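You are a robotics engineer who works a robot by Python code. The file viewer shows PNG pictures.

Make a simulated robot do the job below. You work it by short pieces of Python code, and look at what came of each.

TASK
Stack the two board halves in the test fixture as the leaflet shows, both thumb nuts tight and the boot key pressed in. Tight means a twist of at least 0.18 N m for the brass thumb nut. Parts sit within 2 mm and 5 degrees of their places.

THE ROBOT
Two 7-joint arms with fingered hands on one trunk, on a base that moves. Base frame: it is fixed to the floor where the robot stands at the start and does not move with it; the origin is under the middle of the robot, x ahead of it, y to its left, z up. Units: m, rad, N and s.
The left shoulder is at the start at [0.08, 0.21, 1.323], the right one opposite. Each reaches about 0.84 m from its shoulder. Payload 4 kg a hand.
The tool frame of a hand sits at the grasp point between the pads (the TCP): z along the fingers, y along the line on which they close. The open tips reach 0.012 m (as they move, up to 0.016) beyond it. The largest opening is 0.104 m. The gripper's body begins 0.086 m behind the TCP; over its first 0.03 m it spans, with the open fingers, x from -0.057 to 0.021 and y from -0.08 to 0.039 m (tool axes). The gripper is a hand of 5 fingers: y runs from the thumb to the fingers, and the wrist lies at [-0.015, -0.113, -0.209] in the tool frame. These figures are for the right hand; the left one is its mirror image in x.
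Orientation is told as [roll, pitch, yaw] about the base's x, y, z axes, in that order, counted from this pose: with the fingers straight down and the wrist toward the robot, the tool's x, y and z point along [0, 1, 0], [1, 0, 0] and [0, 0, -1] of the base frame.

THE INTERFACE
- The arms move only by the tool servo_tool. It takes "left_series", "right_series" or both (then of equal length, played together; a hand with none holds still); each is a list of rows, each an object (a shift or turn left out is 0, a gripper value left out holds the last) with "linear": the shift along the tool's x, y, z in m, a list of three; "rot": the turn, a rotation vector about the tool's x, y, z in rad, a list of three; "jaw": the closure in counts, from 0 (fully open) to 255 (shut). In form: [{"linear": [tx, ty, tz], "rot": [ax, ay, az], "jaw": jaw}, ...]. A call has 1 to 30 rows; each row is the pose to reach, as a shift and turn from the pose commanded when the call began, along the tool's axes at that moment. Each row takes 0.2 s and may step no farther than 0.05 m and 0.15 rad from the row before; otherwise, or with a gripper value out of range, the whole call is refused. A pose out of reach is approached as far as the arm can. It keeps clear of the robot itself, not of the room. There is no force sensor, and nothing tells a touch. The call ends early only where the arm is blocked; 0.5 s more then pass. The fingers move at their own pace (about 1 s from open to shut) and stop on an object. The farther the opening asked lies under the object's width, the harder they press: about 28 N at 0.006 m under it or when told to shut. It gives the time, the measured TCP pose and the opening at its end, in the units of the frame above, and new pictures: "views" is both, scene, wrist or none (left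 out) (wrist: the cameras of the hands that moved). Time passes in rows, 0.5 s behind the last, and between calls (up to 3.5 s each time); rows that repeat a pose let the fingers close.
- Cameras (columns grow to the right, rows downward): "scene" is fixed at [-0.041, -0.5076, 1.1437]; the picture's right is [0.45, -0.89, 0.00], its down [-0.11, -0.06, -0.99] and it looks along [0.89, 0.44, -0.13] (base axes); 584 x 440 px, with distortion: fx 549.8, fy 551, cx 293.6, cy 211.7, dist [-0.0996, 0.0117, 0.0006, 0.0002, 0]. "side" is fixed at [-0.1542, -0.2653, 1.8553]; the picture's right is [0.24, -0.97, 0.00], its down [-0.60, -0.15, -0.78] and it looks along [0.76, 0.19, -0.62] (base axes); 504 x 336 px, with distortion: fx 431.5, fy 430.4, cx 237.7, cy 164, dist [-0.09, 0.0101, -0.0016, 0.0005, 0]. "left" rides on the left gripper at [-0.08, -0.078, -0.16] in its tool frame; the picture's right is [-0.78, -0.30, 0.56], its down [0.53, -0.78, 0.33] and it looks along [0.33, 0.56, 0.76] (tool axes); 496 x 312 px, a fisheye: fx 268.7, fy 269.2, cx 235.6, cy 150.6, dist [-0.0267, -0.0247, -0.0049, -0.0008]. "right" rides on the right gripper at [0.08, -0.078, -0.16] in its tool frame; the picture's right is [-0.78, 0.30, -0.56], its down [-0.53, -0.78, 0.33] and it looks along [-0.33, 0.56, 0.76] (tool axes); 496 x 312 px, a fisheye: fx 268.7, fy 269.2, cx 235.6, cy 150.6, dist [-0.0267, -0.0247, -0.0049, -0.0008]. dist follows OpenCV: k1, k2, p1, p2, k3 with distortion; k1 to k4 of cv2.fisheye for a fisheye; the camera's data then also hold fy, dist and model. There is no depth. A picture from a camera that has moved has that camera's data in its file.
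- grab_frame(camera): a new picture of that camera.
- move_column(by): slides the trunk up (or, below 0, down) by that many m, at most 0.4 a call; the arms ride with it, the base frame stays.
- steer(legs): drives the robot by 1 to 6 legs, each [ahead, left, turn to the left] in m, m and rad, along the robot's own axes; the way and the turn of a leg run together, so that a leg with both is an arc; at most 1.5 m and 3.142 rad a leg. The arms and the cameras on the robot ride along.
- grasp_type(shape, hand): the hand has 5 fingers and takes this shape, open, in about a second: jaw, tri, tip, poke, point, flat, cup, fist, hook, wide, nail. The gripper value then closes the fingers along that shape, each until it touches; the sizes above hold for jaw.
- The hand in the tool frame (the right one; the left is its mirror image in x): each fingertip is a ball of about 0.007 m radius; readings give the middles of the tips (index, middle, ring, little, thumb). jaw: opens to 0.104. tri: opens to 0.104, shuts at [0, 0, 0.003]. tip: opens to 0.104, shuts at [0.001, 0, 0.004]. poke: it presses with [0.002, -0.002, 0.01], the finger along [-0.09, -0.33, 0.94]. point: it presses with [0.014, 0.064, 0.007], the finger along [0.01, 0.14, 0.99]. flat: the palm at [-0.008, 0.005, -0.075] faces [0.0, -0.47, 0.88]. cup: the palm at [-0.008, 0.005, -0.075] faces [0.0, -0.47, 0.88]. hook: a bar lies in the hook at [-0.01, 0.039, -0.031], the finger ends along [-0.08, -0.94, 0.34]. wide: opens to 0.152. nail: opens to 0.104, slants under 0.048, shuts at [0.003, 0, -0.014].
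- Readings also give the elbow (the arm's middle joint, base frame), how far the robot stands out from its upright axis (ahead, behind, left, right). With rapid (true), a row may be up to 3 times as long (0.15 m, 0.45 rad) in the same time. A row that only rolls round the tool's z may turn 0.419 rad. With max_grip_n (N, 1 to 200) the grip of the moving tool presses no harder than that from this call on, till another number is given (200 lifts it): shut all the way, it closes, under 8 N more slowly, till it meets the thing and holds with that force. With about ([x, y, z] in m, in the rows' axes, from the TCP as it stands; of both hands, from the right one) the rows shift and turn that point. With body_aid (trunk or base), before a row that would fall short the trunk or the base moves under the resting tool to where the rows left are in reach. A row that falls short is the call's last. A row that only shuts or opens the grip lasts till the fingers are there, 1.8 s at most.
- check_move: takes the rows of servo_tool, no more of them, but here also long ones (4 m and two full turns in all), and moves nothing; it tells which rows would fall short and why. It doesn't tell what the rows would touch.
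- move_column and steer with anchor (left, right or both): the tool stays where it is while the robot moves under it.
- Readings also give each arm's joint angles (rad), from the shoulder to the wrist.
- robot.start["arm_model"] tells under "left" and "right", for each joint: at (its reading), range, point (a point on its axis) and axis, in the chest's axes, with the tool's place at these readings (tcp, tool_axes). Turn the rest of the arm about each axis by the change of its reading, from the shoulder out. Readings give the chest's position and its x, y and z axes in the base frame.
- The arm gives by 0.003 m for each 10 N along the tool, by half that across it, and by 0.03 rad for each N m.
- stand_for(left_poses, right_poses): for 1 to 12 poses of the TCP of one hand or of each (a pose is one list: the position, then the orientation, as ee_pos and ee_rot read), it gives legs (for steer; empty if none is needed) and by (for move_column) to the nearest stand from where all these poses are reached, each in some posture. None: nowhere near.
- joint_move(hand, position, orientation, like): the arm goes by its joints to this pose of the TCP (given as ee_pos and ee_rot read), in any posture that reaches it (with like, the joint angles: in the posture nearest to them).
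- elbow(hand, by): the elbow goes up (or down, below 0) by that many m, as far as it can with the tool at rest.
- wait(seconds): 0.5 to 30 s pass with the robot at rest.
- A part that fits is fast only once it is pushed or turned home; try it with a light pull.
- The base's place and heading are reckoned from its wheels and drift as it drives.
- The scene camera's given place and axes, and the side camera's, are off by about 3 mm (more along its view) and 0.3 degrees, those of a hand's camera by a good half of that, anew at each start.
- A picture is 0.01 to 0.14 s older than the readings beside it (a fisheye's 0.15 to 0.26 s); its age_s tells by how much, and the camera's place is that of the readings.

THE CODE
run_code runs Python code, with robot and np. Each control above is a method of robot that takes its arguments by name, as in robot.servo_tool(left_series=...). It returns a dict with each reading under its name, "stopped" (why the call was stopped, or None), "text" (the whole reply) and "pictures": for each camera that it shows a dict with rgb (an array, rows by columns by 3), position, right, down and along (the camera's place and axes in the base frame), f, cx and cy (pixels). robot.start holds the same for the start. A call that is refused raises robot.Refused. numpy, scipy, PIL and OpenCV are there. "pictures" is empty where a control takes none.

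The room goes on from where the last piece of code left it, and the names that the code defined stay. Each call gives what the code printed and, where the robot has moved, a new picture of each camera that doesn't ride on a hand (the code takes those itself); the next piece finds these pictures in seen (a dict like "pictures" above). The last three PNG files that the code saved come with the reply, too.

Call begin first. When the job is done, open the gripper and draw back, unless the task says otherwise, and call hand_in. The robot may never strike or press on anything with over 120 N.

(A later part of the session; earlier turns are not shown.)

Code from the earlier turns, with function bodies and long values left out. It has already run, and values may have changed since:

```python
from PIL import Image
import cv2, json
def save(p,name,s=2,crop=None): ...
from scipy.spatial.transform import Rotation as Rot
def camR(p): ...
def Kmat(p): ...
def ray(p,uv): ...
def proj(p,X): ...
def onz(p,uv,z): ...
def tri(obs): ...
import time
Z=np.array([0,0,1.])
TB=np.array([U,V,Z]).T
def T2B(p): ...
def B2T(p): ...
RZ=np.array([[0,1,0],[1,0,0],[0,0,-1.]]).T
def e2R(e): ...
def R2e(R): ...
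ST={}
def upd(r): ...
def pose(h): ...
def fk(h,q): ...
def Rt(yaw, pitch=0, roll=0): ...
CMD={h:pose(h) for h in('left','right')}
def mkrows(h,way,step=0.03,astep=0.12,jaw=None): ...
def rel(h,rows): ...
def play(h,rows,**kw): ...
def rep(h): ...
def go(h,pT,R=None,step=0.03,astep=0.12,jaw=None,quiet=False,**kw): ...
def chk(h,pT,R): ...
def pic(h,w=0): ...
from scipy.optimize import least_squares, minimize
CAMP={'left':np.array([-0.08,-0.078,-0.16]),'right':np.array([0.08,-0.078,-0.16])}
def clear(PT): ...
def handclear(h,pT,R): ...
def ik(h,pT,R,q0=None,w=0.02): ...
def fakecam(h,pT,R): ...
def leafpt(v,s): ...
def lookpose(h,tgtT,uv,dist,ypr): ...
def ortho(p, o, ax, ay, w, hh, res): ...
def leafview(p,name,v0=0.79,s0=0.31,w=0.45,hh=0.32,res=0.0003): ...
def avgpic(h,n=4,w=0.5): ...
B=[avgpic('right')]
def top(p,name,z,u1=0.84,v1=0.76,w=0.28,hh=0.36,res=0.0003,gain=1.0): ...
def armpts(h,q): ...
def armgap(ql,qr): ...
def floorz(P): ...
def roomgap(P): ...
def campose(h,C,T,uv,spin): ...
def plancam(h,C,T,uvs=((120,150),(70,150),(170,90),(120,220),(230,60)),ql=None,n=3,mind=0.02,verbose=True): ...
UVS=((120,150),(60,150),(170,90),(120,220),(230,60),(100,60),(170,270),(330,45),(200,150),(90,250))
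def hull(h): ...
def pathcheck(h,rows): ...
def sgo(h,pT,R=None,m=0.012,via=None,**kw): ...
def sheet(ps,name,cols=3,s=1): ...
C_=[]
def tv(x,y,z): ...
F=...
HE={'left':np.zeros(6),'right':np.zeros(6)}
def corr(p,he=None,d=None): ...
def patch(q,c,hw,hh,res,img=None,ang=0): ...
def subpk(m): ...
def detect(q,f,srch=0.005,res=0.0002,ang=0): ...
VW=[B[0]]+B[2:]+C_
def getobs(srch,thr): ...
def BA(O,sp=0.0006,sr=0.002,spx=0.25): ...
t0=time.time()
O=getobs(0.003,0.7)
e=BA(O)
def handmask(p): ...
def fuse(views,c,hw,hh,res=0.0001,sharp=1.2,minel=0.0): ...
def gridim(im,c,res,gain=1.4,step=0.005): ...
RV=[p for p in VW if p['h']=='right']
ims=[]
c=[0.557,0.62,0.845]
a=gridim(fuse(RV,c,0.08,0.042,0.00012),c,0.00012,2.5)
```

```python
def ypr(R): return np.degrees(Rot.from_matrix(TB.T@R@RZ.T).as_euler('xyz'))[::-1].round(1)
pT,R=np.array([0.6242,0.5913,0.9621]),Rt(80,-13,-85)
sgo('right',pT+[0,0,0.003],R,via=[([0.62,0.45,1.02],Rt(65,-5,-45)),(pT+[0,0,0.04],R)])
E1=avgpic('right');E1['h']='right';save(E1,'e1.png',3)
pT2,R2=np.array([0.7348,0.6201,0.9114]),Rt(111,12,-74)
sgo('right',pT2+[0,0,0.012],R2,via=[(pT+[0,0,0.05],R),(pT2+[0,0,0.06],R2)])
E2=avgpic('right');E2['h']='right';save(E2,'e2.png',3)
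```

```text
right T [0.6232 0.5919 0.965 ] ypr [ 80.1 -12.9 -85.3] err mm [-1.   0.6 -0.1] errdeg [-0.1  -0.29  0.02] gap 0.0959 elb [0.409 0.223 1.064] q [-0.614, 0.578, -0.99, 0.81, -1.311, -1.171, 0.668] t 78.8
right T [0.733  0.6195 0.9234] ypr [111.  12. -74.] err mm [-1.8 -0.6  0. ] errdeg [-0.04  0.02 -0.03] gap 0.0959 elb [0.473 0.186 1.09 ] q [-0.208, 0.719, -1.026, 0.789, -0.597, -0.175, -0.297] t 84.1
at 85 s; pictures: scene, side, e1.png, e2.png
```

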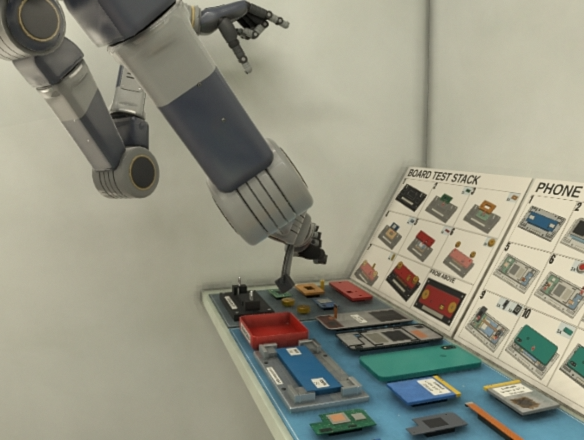

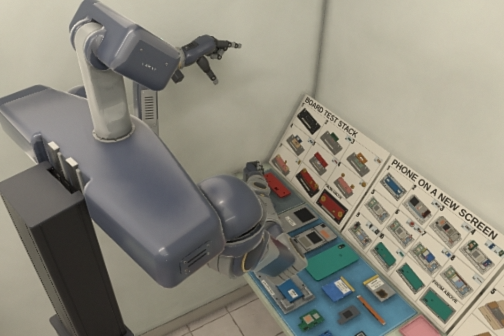

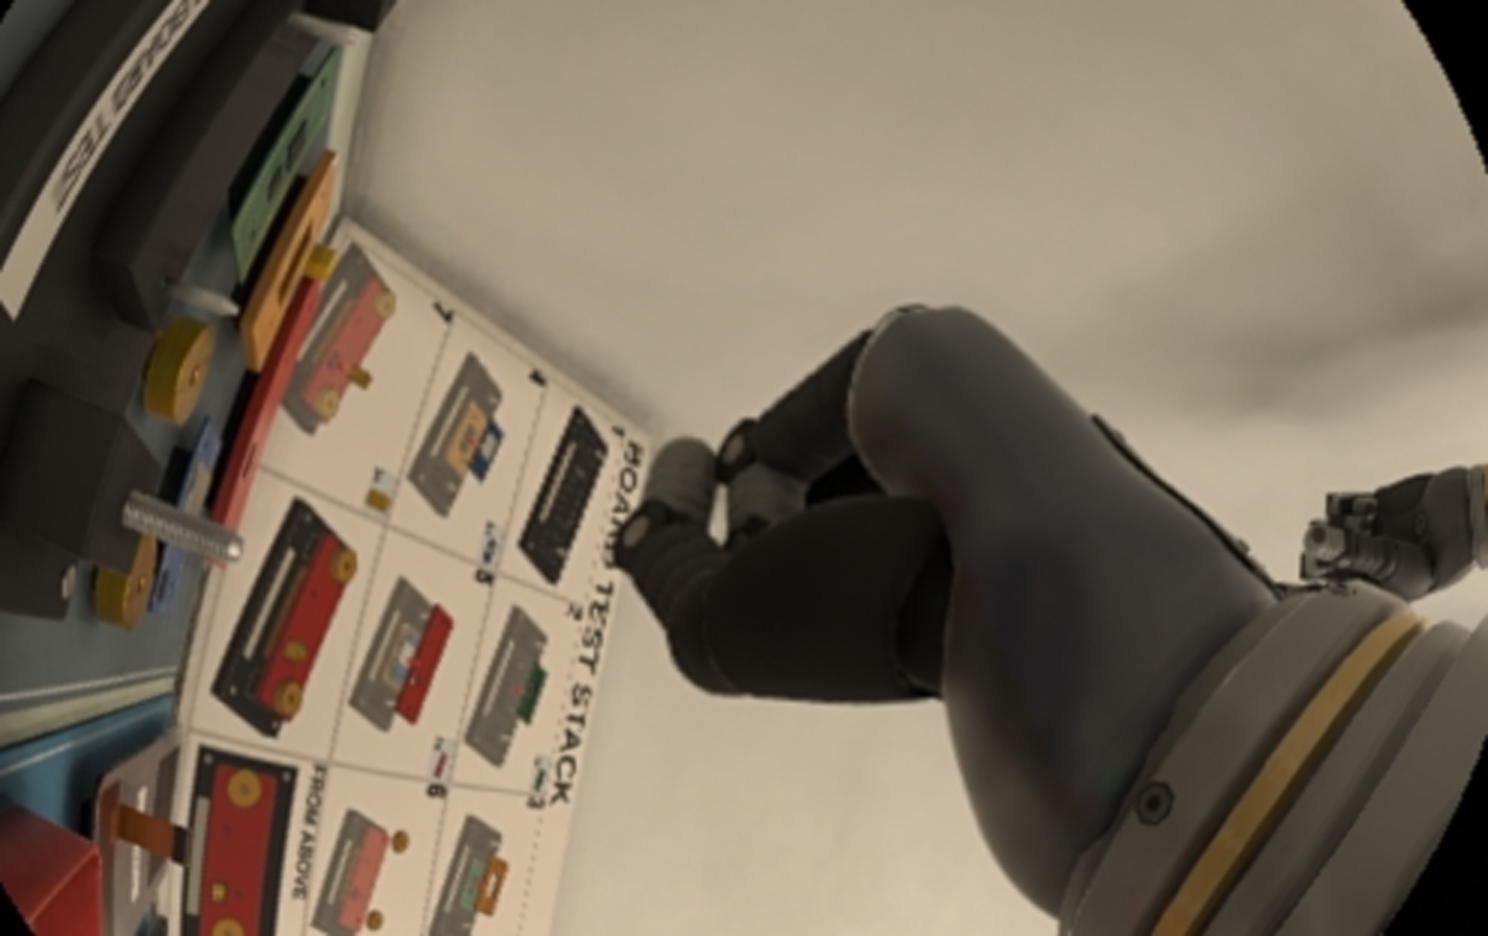

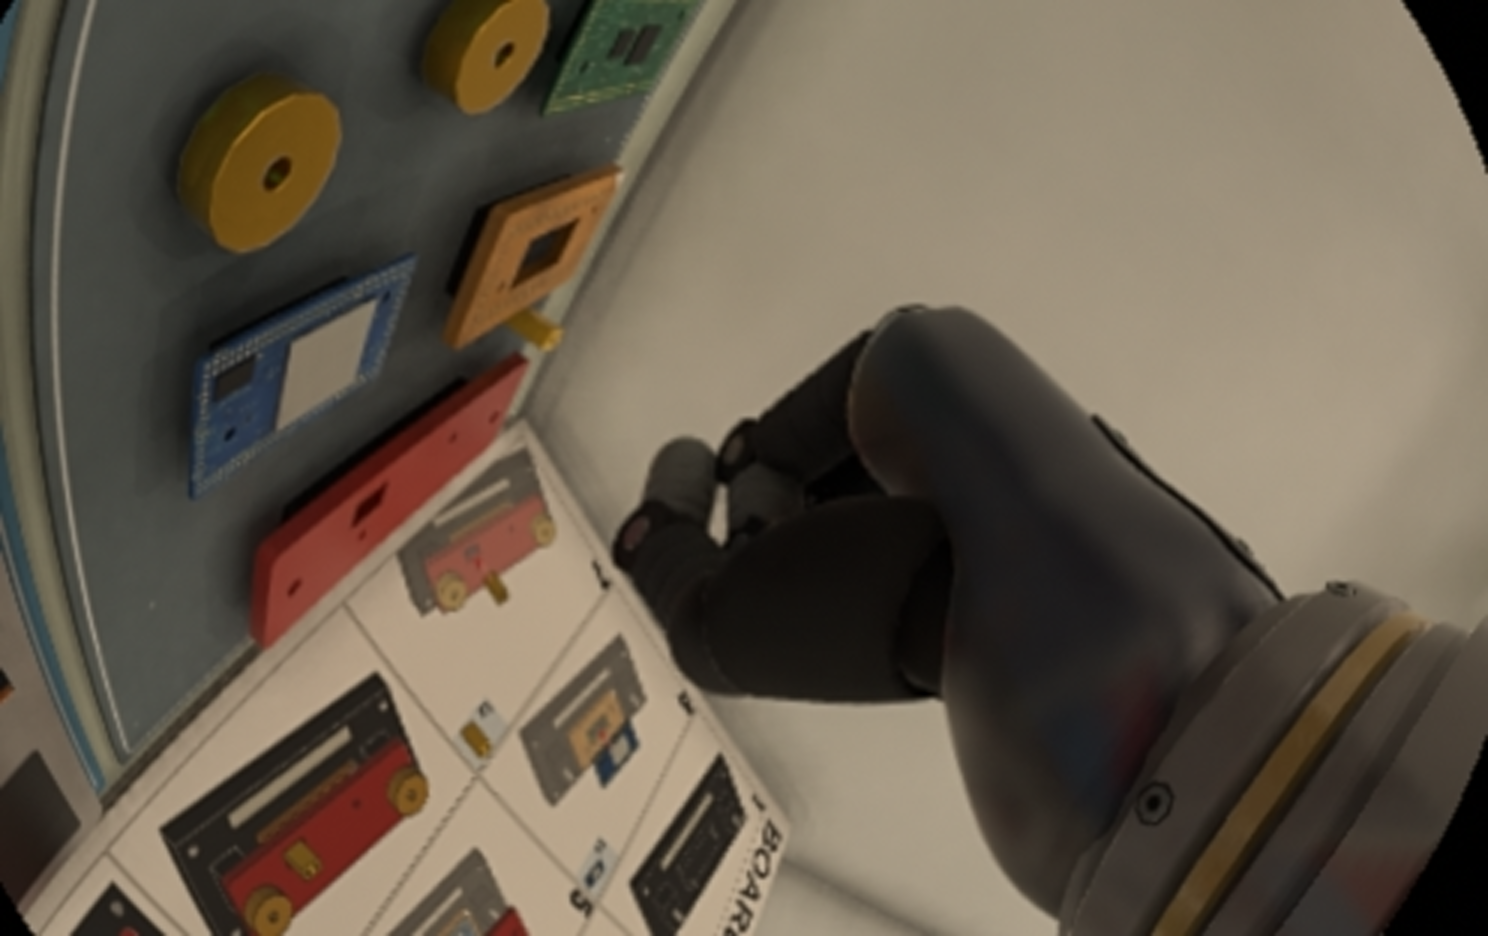

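```python
def loc(p,names=None,srch=0.003,thr=0.75,extra=(),verbose=True):
    names=list(F) if names is None else names;p['d']=np.zeros(6)
    for it in range(2):
        q=corr(p);obs=[]
        for n in names:
            d=detect(q,F[n],srch if it==0 else 0.0015)
            if d is not None and d[1]>thr: obs.append((n,F[n][0],d[0]))
        obs+=list(extra)
        if not obs: print('no features');return
        P=T2B([o[1] for o in obs]);uv=np.array([o[2] for o in obs])
        def f(d):
            r=(proj(corr(p,None,d),P)-uv).reshape(-1,2)/0.2;e=np.linalg.norm(r,axis=1,keepdims=True)+1e-9
            return np.r_[(r*np.sqrt(4*np.log1p(e**2/4))/e).ravel(),d/([.0007]*3+[.0012]*3)]
        p['d']=least_squares(f,p['d'],x_scale=1e-3).x
    e=np.linalg.norm((proj(corr(p),P)-uv).reshape(-1,2),axis=1)
    if verbose: print('loc',p['h'],(B2T(p['d'][:3])*1000).round(2),np.degrees(B2T(p['d'][3:])).round(2),{o[0]:round(float(x),2) for o,x in zip(obs,e)})
loc(E1);loc(E2)
def vslice(p,c,hw,hh,res=0.0001,ax=None,gain=1.6):
    q=corr(p);c=np.array(c,float)
    if ax is None:
        d=c-B2T(q['position']);d[2]=0;d/=np.linalg.norm(d);ax=np.array([d[1],-d[0],0])
    ax=np.array(ax,float);nx=int(hw/res);ny=int(hh/res)
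    G=c+(np.arange(-nx,nx+1)*res)[None,:,None]*ax-(np.arange(-ny,ny+1)*res)[:,None,None]*Z
    uv=proj(q,T2B(G.reshape(-1,3))).reshape(2*ny+1,2*nx+1,2).astype(np.float32)
    im=cv2.remap(q['rgb'],uv[...,0],uv[...,1],cv2.INTER_CUBIC);im=np.clip(im*gain,0,255).astype(np.uint8)
    for z in np.arange(np.ceil((c[2]-hh)/.005)*.005,c[2]+hh,.005):
        y=int(round(ny-(z-c[2])/res));cv2.line(im,(0,y),(8,y),(255,255,0),1);cv2.line(im,(nx-3,y),(nx+3,y),(255,255,0),1);cv2.putText(im,'%d'%round(z*1000),(10,y+4),0,.4,(255,255,0),1)
    for k in range(-int(hw*1000),int(hw*1000)+1):
        x=int(round(nx+k*.001/res));cv2.line(im,(x,2*ny-(10 if k%5==0 else 4)),(x,2*ny),(255,255,0),1)
    return im
fa=np.radians(-0.4)
def fx(du,dv,z): return np.array([0.55755+du*np.cos(fa)-dv*np.sin(fa),0.6209+du*np.sin(fa)+dv*np.cos(fa),z])
dL,dR,sL,sR=fx(-.0089,.0232,.855),fx(.0049,-.0211,.855),fx(0,.05425,.862),fx(0,-.05425,.862)
print(dL,dR,sL,sR)
vs=[E1,B[2],B[3],B[4],B[10],B[11],C_[4]]
sheet([vslice(p,c,0.01,0.02,gain=2.2) for c in(dL,dR) for p in vs],'dow.png',7)
sheet([vslice(p,c,0.01,0.02) for c in(sL,sR) for p in vs],'stud.png',7)
ims=[vslice(E2,c,0.018,0.016) for c in([0.655-.006,0.5566-.0115,.835],[0.690,0.549,.835],[0.686,0.6395,.835],[0.7635,0.5735,.835])]+[vslice(E1,c,0.018,0.016) for c in([0.6406-.0125,0.6084-.003,.835],[0.626,0.641,.835],[0.686,0.6395,.835],[0.7635,0.5735,.835])]
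sheet(ims,'prt.png',4)
```

```text
loc right [-0.14  0.28 -0.41] [-0.    0.    0.03] {'gc1': 0.09, 'gc2': 0.3, 'ow': 0.6}
loc right [-0.35  0.33  0.9 ] [-0.03  0.   -0.02] {'nA': 0.05, 'nB': 0.18, 'gc2': 0.18, 'oh2': 0.11, 'ow': 0.2, 'bs': 0.01, 'ch1': 0.48, 'ch2': 0.06, 'ch3': 0.25, 'cw': 0.35}
[0.5488 0.6442 0.855 ] [0.5623 0.5998 0.855 ] [0.5579 0.6751 0.862 ] [0.5572 0.5667 0.862 ]
at 85 s; pictures: dow.png, stud.png, prt.png
```

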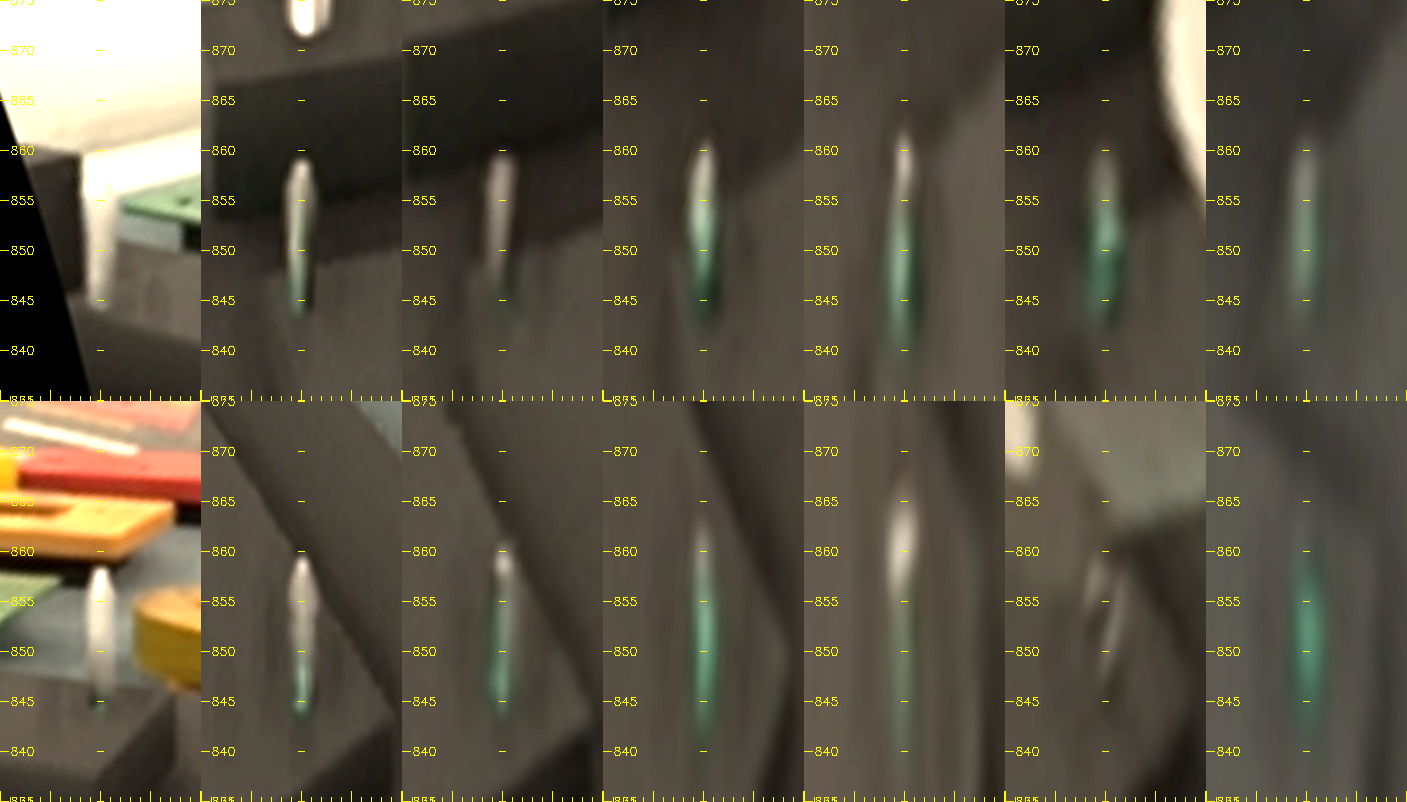

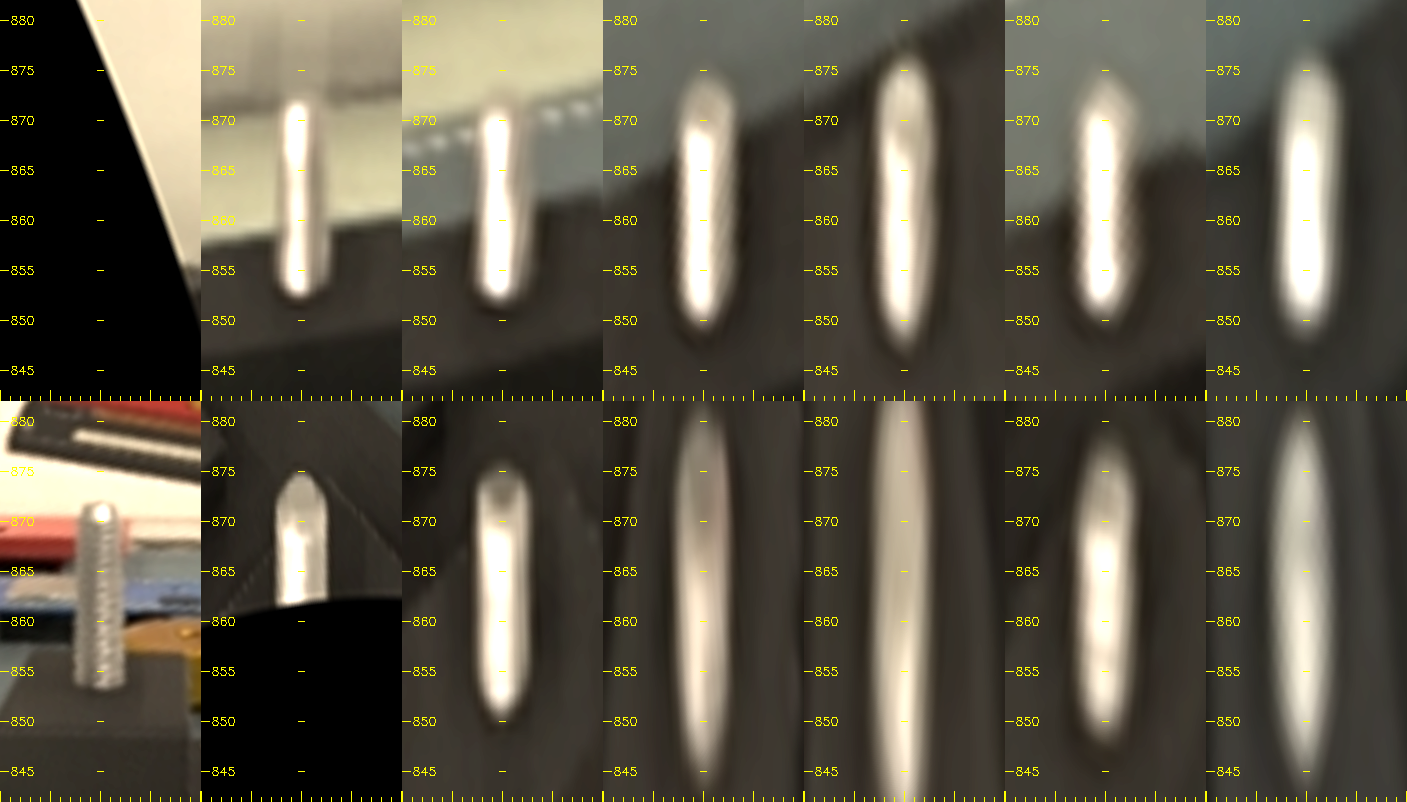

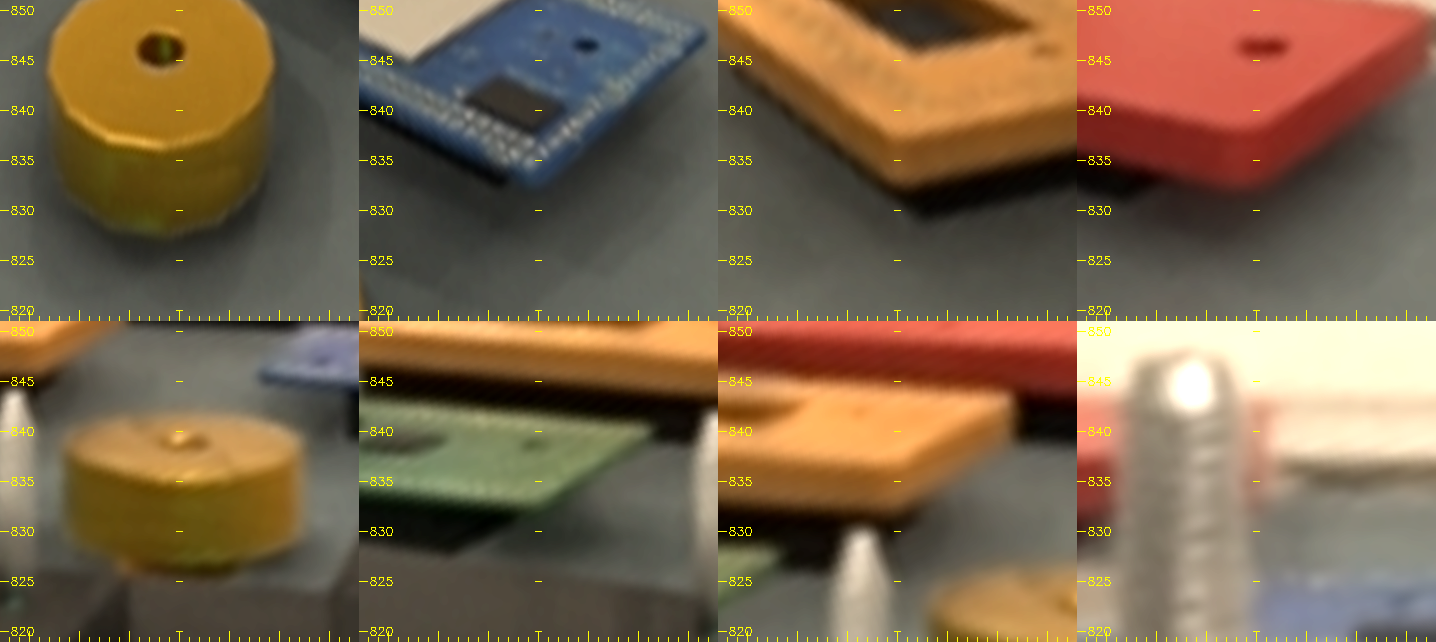

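```python
ql,_,_=ik('left',[0.557,0.62,0.87],Rt(0),[0.288,0.08,-0.061,1.792,0.304,-1.299,-0.483]);print(ql)
UV2=UVS+((150,150),(200,70),(260,60),(150,110))
for C in([0.557,0.46,0.905],[0.557,0.43,0.905],[0.52,0.45,0.90],[0.46,0.50,0.89],[0.44,0.56,0.885]):
    print(C);plancam('right',C,[0.557,0.62,0.86],UV2,ql=ql,mind=0.005,n=4)
```

```text
[ 0.2525  0.0085 -0.0958  1.6834  0.2769 -1.1044 -0.4683]
[0.557, 0.46, 0.905]
[0.557, 0.43, 0.905]
2.14 [0.4389 0.5849 0.8923] [ 173.   60. -102.] [ 0.3   0.66 -1.81  1.2  -1.01  0.44 -1.06] (60, 150) [0.013 0.06  0.028]
2.18 [0.657  0.5949 0.9347] [117. -58. -41.] [-0.12  0.65 -0.88  0.44 -0.25  1.03  0.33] (60, 150) [0.01 0.01 0.02]
[0.52, 0.45, 0.9]
1.93 [0.435  0.6237 0.8741] [ 160.   67. -105.] [ 0.06  0.67 -1.84  1.15 -1.13  0.02 -0.84] (60, 150) [0.008 0.142 0.024]
2.34 [0.4353 0.6165 0.8435] [ 153.   82. -115.] [ 0.06  0.36 -1.43  1.09 -2.07  0.24 -0.61] (60, 150) [0.008 0.189 0.038]
2.56 [0.4331 0.6247 0.9036] [ 107.   65. -164.] [-0.13  0.18 -0.94  1.04 -0.99  0.41 -1.99] (100, 60) [0.008 0.169 0.028]
[0.46, 0.5, 0.89]
[0.44, 0.56, 0.885]
at 85 s; pictures: none, as the robot has not moved
```

```python
for C in([0.557,0.40,0.905],[0.557,0.38,0.905],[0.50,0.40,0.895],[0.46,0.42,0.88],[0.42,0.48,0.88]):
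    print(C);plancam('right',C,[0.557,0.62,0.86],UV2,ql=ql,mind=0.005,n=4)
```

```text
[0.557, 0.4, 0.905]
1.64 [0.6646 0.5583 0.943 ] [125. -33. -62.] [ 0.28  0.52 -1.17  0.96 -0.48  0.6   0.08] (100, 60) [0.013 0.058 0.029]
2.07 [0.6364 0.5686 0.9629] [138. -51. -62.] [ 0.11  0.59 -1.03  0.69 -0.36  1.04  0.2 ] (60, 150) [0.013 0.029 0.024]
2.08 [0.4551 0.5658 0.8911] [-174.   32.  -74.] [ 0.23  0.9  -1.92  1.22 -0.84  0.55 -0.4 ] (90, 250) [0.008 0.096 0.02 ]
2.11 [0.6571 0.5639 0.9397] [119. -60. -42.] [ 0.03  0.6  -0.94  0.56 -0.28  1.05  0.36] (60, 150) [0.008 0.008 0.039]
[0.557, 0.38, 0.905]
1.67 [0.6647 0.5376 0.9453] [125. -34. -62.] [ 0.39  0.5  -1.23  1.01 -0.51  0.63  0.1 ] (100, 60) [0.013 0.057 0.044]
1.71 [0.6788 0.5321 0.9156] [112. -41. -46.] [ 0.34  0.53 -1.21  0.9  -0.43  0.62  0.29] (100, 60) [0.005 0.042 0.05 ]
1.78 [0.6433 0.5423 0.9704] [134. -25. -75.] [ 0.45  0.46 -1.27  1.11 -0.59  0.65 -0.09] (100, 60) [0.013 0.068 0.028]
1.83 [0.4852 0.5614 0.9044] [175.  29. -77.] [ 0.34  0.86 -1.92  1.28 -0.79  0.45 -0.4 ] (120, 220) [0.013 0.096 0.023]
[0.5, 0.4, 0.895]
[0.46, 0.42, 0.88]
1.67 [0.4184 0.6101 0.865 ] [ 125.   69. -129.] [-0.01  0.57 -1.95  1.14 -1.2  -0.46 -0.78] (60, 150) [0.094 0.173 0.053]
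1.7 [0.4212 0.6056 0.834 ] [  84.   80. -172.] [-0.11  0.56 -1.94  1.05 -1.06 -0.54 -1.07] (60, 150) [0.075 0.153 0.061]
1.8 [0.6219 0.5119 0.9385] [103. -37. -68.] [ 0.08  0.01 -0.71  1.22 -0.12  0.47 -0.71] (100, 60) [0.02  0.026 0.039]
1.83 [0.4121 0.6089 0.8905] [ 78.  60. 177.] [-0.18  0.58 -2.04  0.96 -1.52 -0.82 -0.62] (100, 60) [0.104 0.129 0.064]
[0.42, 0.48, 0.88]
1.41 [0.4449 0.6733 0.8909] [ 117.   57. -116.] [-0.54  0.54 -1.38  0.91 -1.05 -0.64 -0.68] (60, 150) [0.051 0.19  0.028]
1.48 [0.4406 0.673  0.8597] [ 106.   71. -130.] [-0.66  0.58 -1.39  0.79 -0.89 -0.69 -0.92] (60, 150) [0.068 0.172 0.039]
2.53 [0.6042 0.5227 0.9282] [ 77. -66. -45.] [-0.33  0.13 -0.63  0.93  0.64  0.96 -0.81] (60, 150) [0.011 0.135 0.039]
at 85 s; pictures: none, as the robot has not moved
```

```python
OBS=(np.array([0.6647,0.5376,0.9453])+[0,-0.01,0.003],Rt(122,-25,-66))
sgo('right',*OBS,via=[([0.72,0.56,0.97],Rt(115,0,-70))],m=0.005)
sgo('left',[0.60,0.66,1.08],Rt(5,0,0),m=0)
sgo('left',[0.557,0.63,0.90],Rt(0,0,0),m=-0.01)
def jaw(h,j,n=3,**kw):
    r=play(h,[[CMD[h][0],CMD[h][1],j]]*n,**kw);print(h,'jaw',j,'gap',ST[h+'_finger_gap'],ST[h+'_fingertips']);return r
def shot(h,n=3,w=0):
    p=avgpic(h,n,w);p['h']=h;return p
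SH={}
for s in('nail','tip','tri'):
    upd(robot.grasp_type(shape=s,hand='left'));jaw('left',165)
    SH[s]=(shot('right',w=0.5),shot('left'))
sheet([SH[s][k] for k in(0,1) for s in SH],'sheet.png')
```

```text
right T [0.6638 0.5276 0.9483] ypr [122.1 -24.9 -65.9] err mm [-0.9  0.   0. ] errdeg [-0.09 -0.    0.17] gap 0.0959 elb [0.448 0.052 1.07 ] q [0.56, 0.572, -1.567, 1.189, -0.166, 0.375, -0.253] t 89.8
left T [0.5977 0.6602 1.0803] ypr [5.  0.1 0.2] err mm [-2.3  0.2  0.3] errdeg [ 0.16  0.13 -0.02] gap 0.098 elb [0.305 0.601 1.058] q [0.321, 0.548, -0.161, 1.861, 0.284, -1.768, -0.185] t 93.0
left T [0.5555 0.6296 0.8998] ypr [ 0.3  0.1 -0.1] err mm [-1.5 -0.4 -0.2] errdeg [-0.06  0.11  0.28] gap 0.098 elb [0.182 0.519 1.024] q [0.354, 0.038, -0.164, 1.759, 0.286, -1.213, -0.466] t 95.3
left jaw 165 gap 0.0363 [[-0.0021, 0.025, -0.0135], [0.009, -0.0045, -0.0467], [0.0251, -0.0067, -0.055], [0.036, -0.0094, -0.0622], [-0.0011, -0.0268, -0.0153]]
left jaw 165 gap 0.0338 [[0.0005, 0.0254, 0.0037], [0.009, -0.0045, -0.0467], [0.0251, -0.0067, -0.055], [0.0357, -0.008, -0.0614], [0.0002, -0.0262, 0.0031]]
left jaw 165 gap 0.0362 [[-0.0089, 0.0254, 0.0035], [0.0097, 0.0255, 0.0041], [0.0251, -0.0067, -0.055], [0.0362, -0.0085, -0.0612], [-0.0001, -0.0257, 0.0032]]
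at 106 s; pictures: scene, side, sheet.png
```

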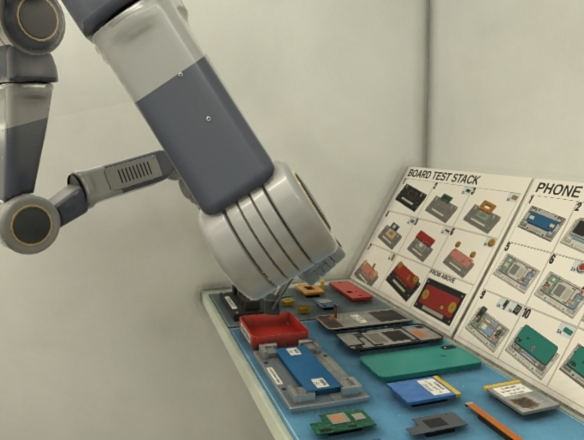

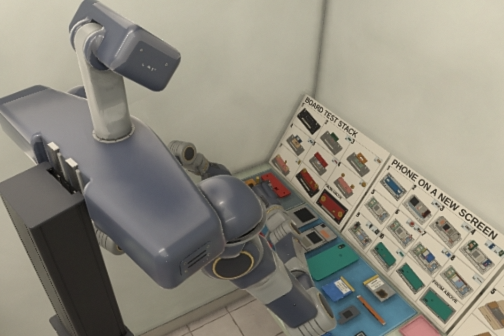

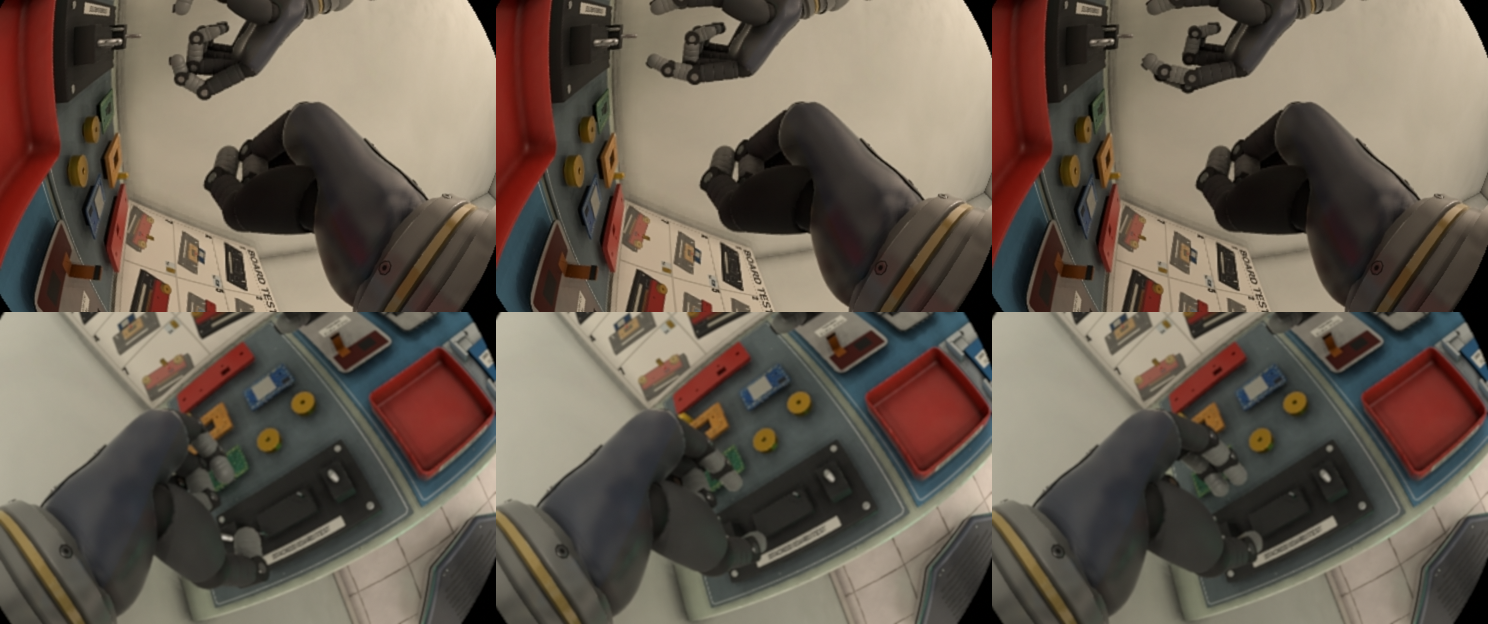

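```python
def swing(h,deg,shift=(0,0,0),axis=Z):
    p,R=CMD[h];c=p+R@CAMP[h];Q=Rot.from_rotvec(np.radians(deg)*np.array(axis)).as_matrix()
    return B2T(c+Q@(p-c))+shift,Q@R
OBS=swing('right',13,(0,-0.015,0));print(OBS[0],ypr(OBS[1]))
sgo('right',*OBS,m=0.0)
for s in('nail','tip','tri'):
    upd(robot.grasp_type(shape=s,hand='left'));jaw('left',165)
    SH[s]=(shot('right',w=0.5),shot('left'))
def tipsT(h,p=None):
    pp,R=pose(h) if p is None else p['tool'];t=np.array(ST[h+'_fingertips']) if p is None else p['tips']
    return B2T(pp+t@R.T)
ims=[]
for s in SH:
    pr,pl=SH[s];loc(pl);loc(pr)
    tp=tipsT('left',pl)+B2T(pl['d'][:3]);c=np.array([0.557,0.63,0.905])
    im=vslice(pr,c,0.05,0.04,0.0002,ax=[1,0,0])
    for t in tp[[0,1,4]]:
        q=corr(pr);cc=B2T(q['position']);t2=cc+(t-cc)*(c[1]-cc[1])/(t[1]-cc[1])
        cv2.circle(im,(int(250+(t2[0]-c[0])/.0002),int(200-(t2[2]-c[2])/.0002)),35,(255,0,0),1)
    ims.append(im)
for s in SH:
    pr,pl=SH[s];im=cv2.resize(pl['rgb'][140:270,170:330],None,fx=3,fy=3,interpolation=cv2.INTER_CUBIC)
    q=corr(pl,None,np.zeros(6))
    for t in tipsT('left',pl)[[0,1,4]]:
        uv=(proj(q,T2B(t))-[170,140]+.5)*3-.5;r_=3*269*0.007/np.linalg.norm(T2B(t)-q['position']);cv2.circle(im,(int(uv[0]),int(uv[1])),int(r_),(255,0,0),1)
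    ims.append(im)
sheet(ims,'sheet.png')
```

```text
[0.6276 0.5348 0.9483] [135. -25. -66.]
right T [0.6266 0.5344 0.9493] ypr [134.7 -25.  -65.8] err mm [-1.  -0.4  1. ] errdeg [-0.12  0.17 -0.21] gap 0.0959 elb [0.477 0.042 1.094] q [0.541, 0.695, -1.693, 1.15, -0.176, 0.552, -0.14] t 106.9
left jaw 165 gap 0.0372 [[-0.002, 0.026, -0.0143], [0.0093, -0.0044, -0.0466], [0.0251, -0.0067, -0.055], [0.0353, -0.0084, -0.0621], [-0.002, -0.0254, -0.0145]]
left jaw 165 gap 0.036 [[0.0002, 0.0263, 0.0044], [0.0093, -0.0044, -0.0466], [0.0246, -0.0068, -0.0558], [0.0367, -0.0076, -0.0626], [-0.0001, -0.026, 0.0028]]
left jaw 165 gap 0.0372 [[-0.0087, 0.0252, 0.0043], [0.0097, 0.0252, 0.0043], [0.0249, -0.0074, -0.0548], [0.0363, -0.0075, -0.0618], [-0.0007, -0.0256, 0.0028]]
loc left [ 0.97 -1.63  0.11] [-0.01  0.   -0.04] {'s1': 0.08, 's2': 0.12, 's4': 0.14, 'nA': 0.09, 'nB': 0.01, 'oh2': 0.18, 'bs': 0.19, 'ch1': 0.1, 'ch2': 0.15, 'ch3': 0.05, 'cw': 0.1}
loc right [-0.66  0.09  0.03] [0.   0.01 0.02] {'s1': 0.07}
loc left [ 0.99 -1.64  0.13] [-0.01  0.01 -0.05] {'s2': 0.15, 's3': 0.1, 's4': 0.16, 'nA': 0.16, 'nB': 0.01, 'oh2': 0.25, 'bs': 0.17, 'ch1': 0.1, 'ch2': 0.13, 'ch3': 0.01, 'cw': 0.06}
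loc right [0.5  0.06 0.17] [ 0.01 -0.01 -0.01] {'s3': 0.06}
loc left [ 0.97 -1.6   0.18] [-0.02  0.01 -0.05] {'s1': 1.21, 's2': 0.12, 's3': 0.14, 's4': 0.17, 'nA': 0.12, 'nB': 0.02, 'oh2': 0.21, 'bs': 0.18, 'ch1': 0.1, 'ch2': 0.12, 'ch3': 0.04, 'cw': 0.07}
loc right [-0.66  0.07 -0.06] [-0.    0.01  0.02] {'s1': 0.07}
at 117 s; pictures: scene, side, sheet.png
```

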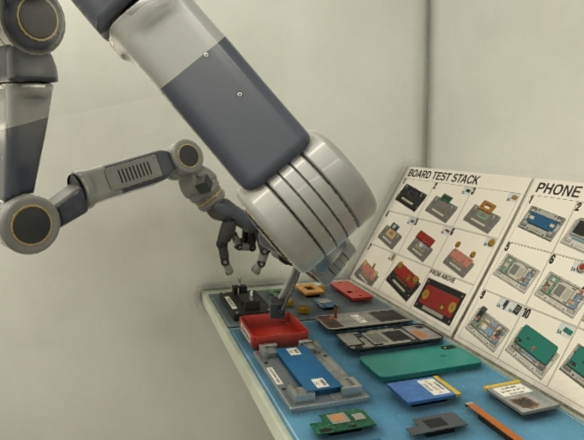

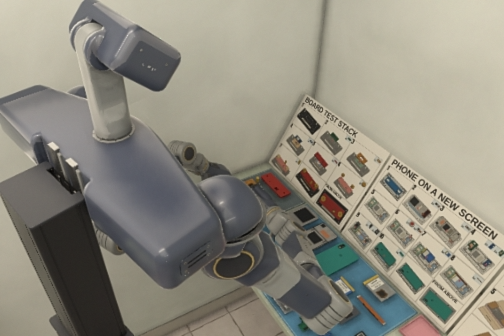

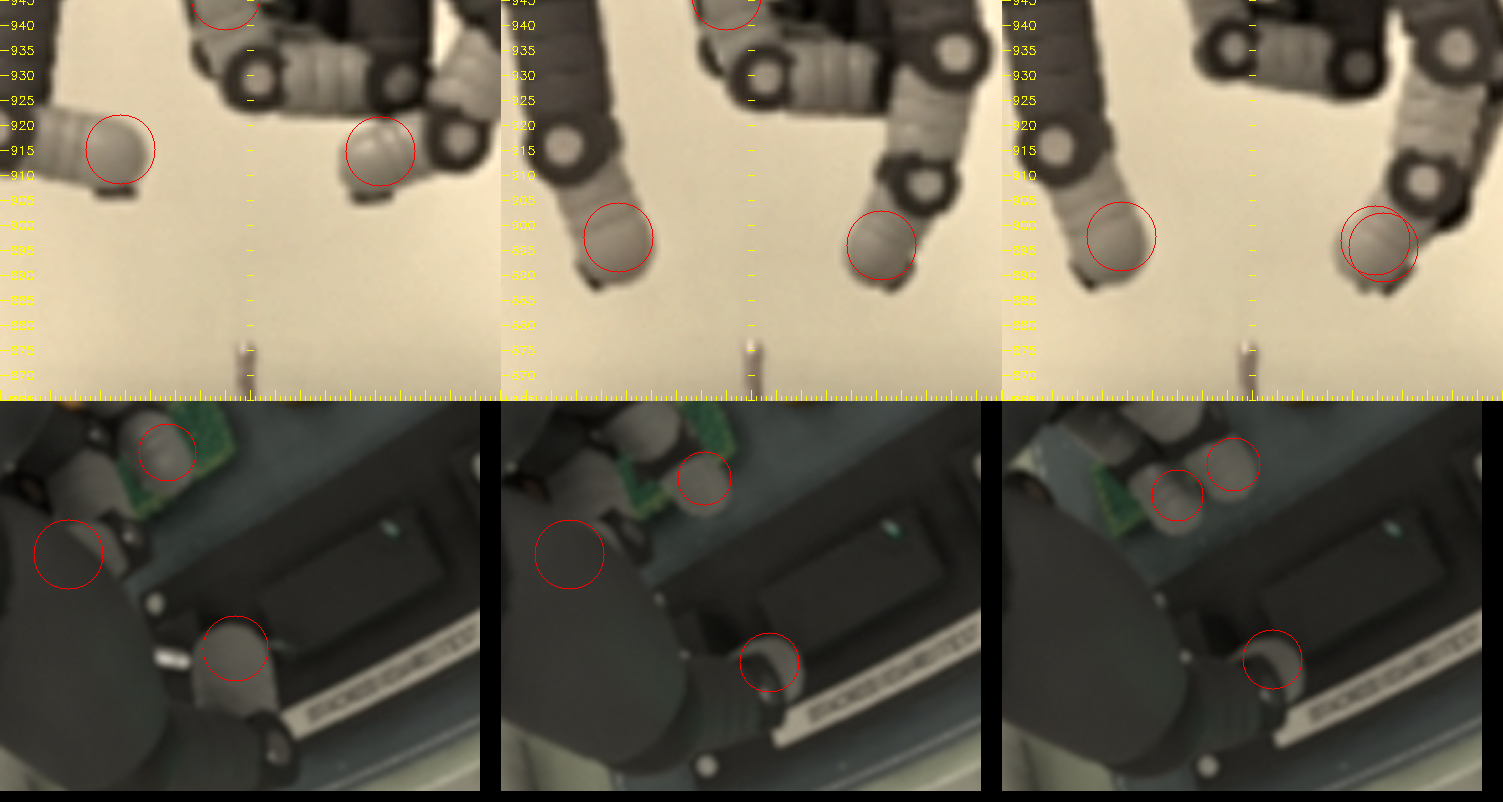

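```python
def trif(f,views,thr=0.6,srch=0.002,ang=0):
    f=list(f)
    for it in range(3):
        obs=[]
        for p in views:
            q=corr(p);d=detect(q,f,srch,ang=ang)
            if d is not None and d[1]>thr and handmask(p)[int(np.clip(d[0][1],0,311)),int(np.clip(d[0][0],0,495))]: obs.append((q,d[0]))
        if len(obs)<2: return None,0,0
        s=least_squares(lambda X:np.ravel([proj(q,T2B(X))-uv for q,uv in obs]),f[0],loss='cauchy',f_scale=0.25,x_scale=1e-3)
        f[0]=s.x
    return s.x,len(obs),np.median(np.abs(s.fun))
ALL=VW+[E2]
for nm,c in dict(m1=tv(175,763,.827),m2=tv(305,789,.827),m3=tv(153,545,.827),m4=tv(370,1090,.827)).items():
    print(nm,trif([c,'d',.0008,1],ALL))
for nm,c in dict(gh1=[.6325,.696,.8325],gh2=[.6482,.652,.8325],bh1=[.699,.603,.833],bh2=[.7127,.5588,.833],ch4=[.778,.663,.8376]).items():
    x=trif([np.array(c),'d',.0015,-1],ALL);print(nm,x);F[nm]=[x[0],'d',.0015,-1]
x=trif([np.array([.698,.558,.834]),'r',(.0095,.006),-1],ALL);print('sock',x)
```

```text
m1 (array([0.6159, 0.713 , 0.8224]), 13, np.float64(0.07945683571313822))
m2 (array([0.6078, 0.6721, 0.823 ]), 16, np.float64(0.11350261065872758))
m3 (array([0.6849, 0.7206, 0.8223]), 15, np.float64(0.1724192318278739))
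m4 (array([0.5125, 0.6515, 0.823 ]), 9, np.float64(0.0997559220462847))
gh1 (array([0.6322, 0.6952, 0.8334]), 15, np.float64(0.16454366352311212))
gh2 (array([0.6478, 0.6518, 0.8333]), 19, np.float64(0.08087552260597874))
bh1 (array([0.6989, 0.6031, 0.8335]), 18, np.float64(0.11000930792623365))
bh2 (array([0.7125, 0.5591, 0.8334]), 18, np.float64(0.11917946033477733))
ch4 (array([0.7779, 0.663 , 0.8376]), 14, np.float64(0.05100083226308527))
sock (array([0.6982, 0.5581, 0.8334]), 19, np.float64(0.0907925119005597))
at 117 s; pictures: none, as the robot has not moved
```

```python
def armpts(h,q):
    p,R,pts=fk(h,q);S,E,W=B2T(pts[1]),B2T(pts[3]),B2T(pts[5])
    P=[np.r_[S+(E-S)*t,0.07] for t in(.3,.6,1)]+[np.r_[E+(W-E)*t,0.055] for t in(.25,.5,.75,1)]
    s=-1 if h=='left' else 1
    L=[[-0.015,-0.06,-0.14,0.048],[0.08,-0.078,-0.16,0.025],[0.04,-0.09,-0.18,0.015],[-0.015,-0.01,-0.09,0.05]]
    if ST[h+'_shape']=='fist': L+=[[-0.015,0.01,-0.05,0.045],[0.028,0.02,-0.03,0.02]]
    else: L+=[[-0.01,0.035,-0.05,0.035],[0,0.04,-0.01,0.025],[0,-0.045,-0.05,0.02],[0,-0.04,-0.005,0.02]]
    for x in L: P.append(np.r_[B2T(p+R@np.array([s*x[0],x[1],x[2]])),x[3]])
    return np.array(P)
def lgo(pT,R=None,h='left',**kw):
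    # working hand: only walls, leaflet and the other arm are checked
    R=CMD[h][1] if R is None else R
    way=[(T2B(a),b) for a,b in kw.pop('via',[])]+[(T2B(pT),R)]
    rows=mkrows(h,way,kw.pop('step',0.02),kw.pop('astep',0.1))
    g,ga,ag,em,q=pathcheck(h,rows)
    if min(g[:2].min(),ga.min(),ag)<kw.pop('m',0.003) or em>0.02:
        print('NOT MOVED',g,ga,ag,em,q);raise RuntimeError('path')
    rows+=[rows[-1]]*kw.pop('hold',1)
    r=play(h,rows,**kw);rep(h);return r
OBS0=(B2T(CMD['right'][0]),CMD['right'][1].copy())
# part frames: centre and yaw from the two dowel holes
HL,HR=np.array([-.0089,.0232]),np.array([.0049,-.0211])
def frame(a,b):
    d=(a-b)[:2];ang=np.arctan2(d[1],d[0])-np.arctan2(*(HL-HR)[::-1]);Q=Rot.from_rotvec([0,0,ang]).as_matrix()
    return (a+b)/2-Q@np.r_[(HL+HR)/2,0],np.degrees(ang),np.linalg.norm(d)
for n,a,b in(('green','gh1','gh2'),('orange','oh1','oh2'),('blue','bh1','bh2'),('cover','ch4','ch3')): print(n,frame(F[a][0],F[b][0]))
print(np.linalg.norm(HL-HR))
lgo([0.557,0.64,0.93])
jaw('left',140)
sgo('right',OBS0[0]+[0.085,0.035,0.0],OBS0[1],m=0.0)
cg,ag_,_=frame(F['gh1'][0],F['gh2'][0])
lgo([cg[0],cg[1],0.86],Rt(ag_),via=[([cg[0],cg[1],0.92],Rt(ag_))])
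pl=shot('left',w=0.5);pr=shot('right');loc(pl);loc(pr)
sheet([pl,pr],'sheet.png',2,1.6)
```

```text
green (array([0.642 , 0.6725, 0.8334]), np.float64(2.3885908762500296), np.float64(0.04611612574418158))
orange (array([0.7085, 0.6753, 0.8369]), np.float64(0.053586045545381045), np.float64(0.04645225909246578))
blue (array([0.7077, 0.5801, 0.8335]), np.float64(-0.09689443456224177), np.float64(0.04605093421519683))
cover (array([0.7867, 0.6398, 0.8376]), np.float64(-0.11365448172842914), np.float64(0.046307784152161094))
0.04639967672301177
left T [0.5557 0.6398 0.9294] ypr [ 0.3  0.1 -0.1] err mm [-1.3 -0.2 -0.6] errdeg [-0.06  0.06  0.28] gap 0.0375 elb [0.192 0.528 1.02 ] q [0.367, 0.093, -0.15, 1.817, 0.3, -1.325, -0.456] t 117.7
left jaw 140 gap 0.0459 [[-0.0079, 0.03, 0.004], [0.0086, 0.0298, 0.0039], [0.0249, -0.0074, -0.0548], [0.0363, -0.0075, -0.0618], [0.0006, -0.0307, 0.0036]]
right T [0.7114 0.5689 0.9504] ypr [134.7 -25.  -65.8] err mm [-1.2 -0.9  2.1] errdeg [-0.12  0.17 -0.21] gap 0.0959 elb [0.52  0.116 1.119] q [0.178, 0.841, -1.464, 0.696, -0.082, 0.759, -0.084] t 120.0
left T [0.6403 0.6727 0.8604] ypr [ 2.4  0.2 -0.2] err mm [-1.7  0.2  0.4] errdeg [-0.24  0.16  0.01] gap 0.0459 elb [0.25  0.566 1.03 ] q [0.305, 0.312, -0.161, 1.328, 0.304, -1.04, -0.429] t 122.2
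loc left [-0.5  -2.28 -0.16] [ 0.02  0.04 -0.01] {'s1': 0.07, 's2': 0.38, 's4': 0.05, 'nA': 0.09, 'nB': 0.04, 'gc1': 0.41, 'gc2': 0.1, 'oh2': 0.1, 'bs': 0.17, 'ch1': 0.1, 'ch2': 0.29, 'ch3': 0.0, 'cw': 0.19, 'gh1': 0.0, 'gh2': 0.59, 'bh1': 0.29, 'bh2': 0.22, 'ch4': 0.07}
loc right [-0.37 -0.33  0.39] [-0.07  0.04 -0.1 ] {'s2': 0.64, 'nA': 0.37, 'nB': 0.33, 'gc1': 0.25, 'gc2': 0.49, 'ow': 0.16, 'bs': 0.19, 'ch2': 0.38, 'cw': 0.05, 'gh2': 0.16, 'bh2': 0.18}
at 123 s; pictures: scene, side, sheet.png
```

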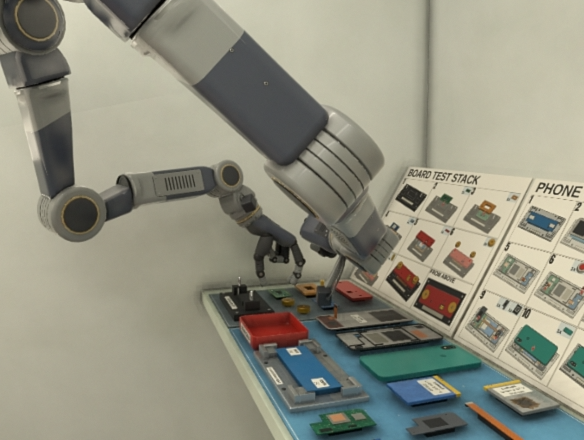

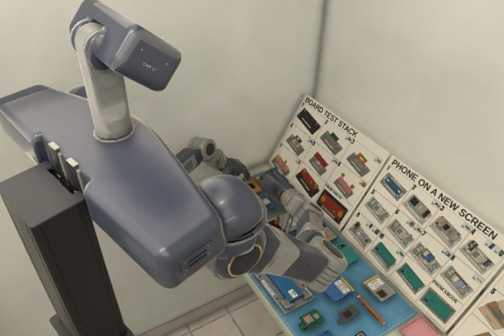

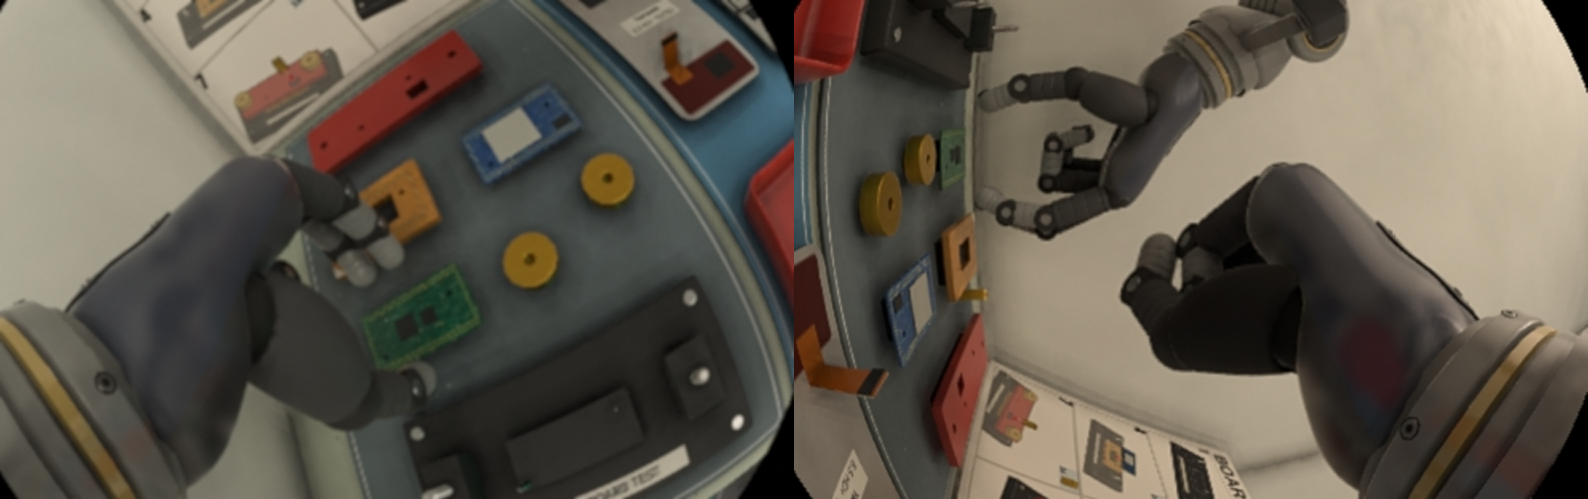

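```python
def truepose(p):
    pp,R=p['tool'];return B2T(pp+p['d'][:3]),Rot.from_rotvec(p['d'][3:]).as_matrix()@R
FIXF=['s1','s2','s3','s4']
AVAIL=[n for n in F if n not in('gc1','gc2','lab')]
def see(h='left',w=0.5,verbose=False):
    p=shot(h,3,w);loc(p,AVAIL,verbose=verbose,srch=0.004)
    t,R=truepose(p);print('  seen',h,(t*1000).round(2),ypr(R),'cmd-true',((B2T(CMD[h][0])-t)*1000).round(2));return p
def aim(p,tgt,Rtgt,h='left',**kw):
    t,R=truepose(p)
    return lgo(B2T(CMD[h][0])+(np.array(tgt)-t),Rtgt@R.T@CMD[h][1],h=h,**kw)
def side(pr,c,name=None,hw=0.05,hh=0.025,res=0.0001,ax=[1,0,0],gain=1.6):
    im=vslice(pr,c,hw,hh,res,ax=ax,gain=gain)
    if name: Image.fromarray(im).save(name)
    return im
tg=np.array([cg[0]+0.0008,cg[1]-0.0005,0.848])
aim(pl,tg,Rt(ag_),step=0.006);pl=see()
tg[2]=0.8375
aim(pl,tg,Rt(ag_),step=0.004);pl=see();pr=see('right',0)
side(pr,[cg[0],cg[1],0.84],'side.png');save(pl,'left.png',4,(170,100,400,290))
```

```text
left T [0.6427 0.6739 0.8487] ypr [ 2.3 -0.4  0.2] err mm [-2.3 -0.2  1. ] errdeg [ 0.09 -0.18 -0.05] gap 0.0459 elb [0.25  0.563 1.03 ] q [0.304, 0.314, -0.161, 1.283, 0.311, -0.986, -0.447] t 123.5
  seen left [642.34 673.45 848.39] [ 2.3 -0.4  0.2] cmd-true [ 2.66  0.63 -0.73]
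left T [0.6437 0.6736 0.8366] ypr [2.5 0.3 0. ] err mm [-1.8  0.9 -0.2] errdeg [0.11 0.15 0.01] gap 0.0459 elb [0.254 0.564 1.033] q [0.298, 0.321, -0.161, 1.241, 0.316, -0.965, -0.45] t 125.1
  seen left [643.4  672.96 836.78] [2.5 0.3 0. ] cmd-true [ 2.09 -0.29 -0.01]
  seen right [711.21 568.23 950.51] [134.6 -25.  -65.7] cmd-true [ 1.38  1.54 -2.21]
at 126 s; pictures: scene, side, side.png, left.png
```

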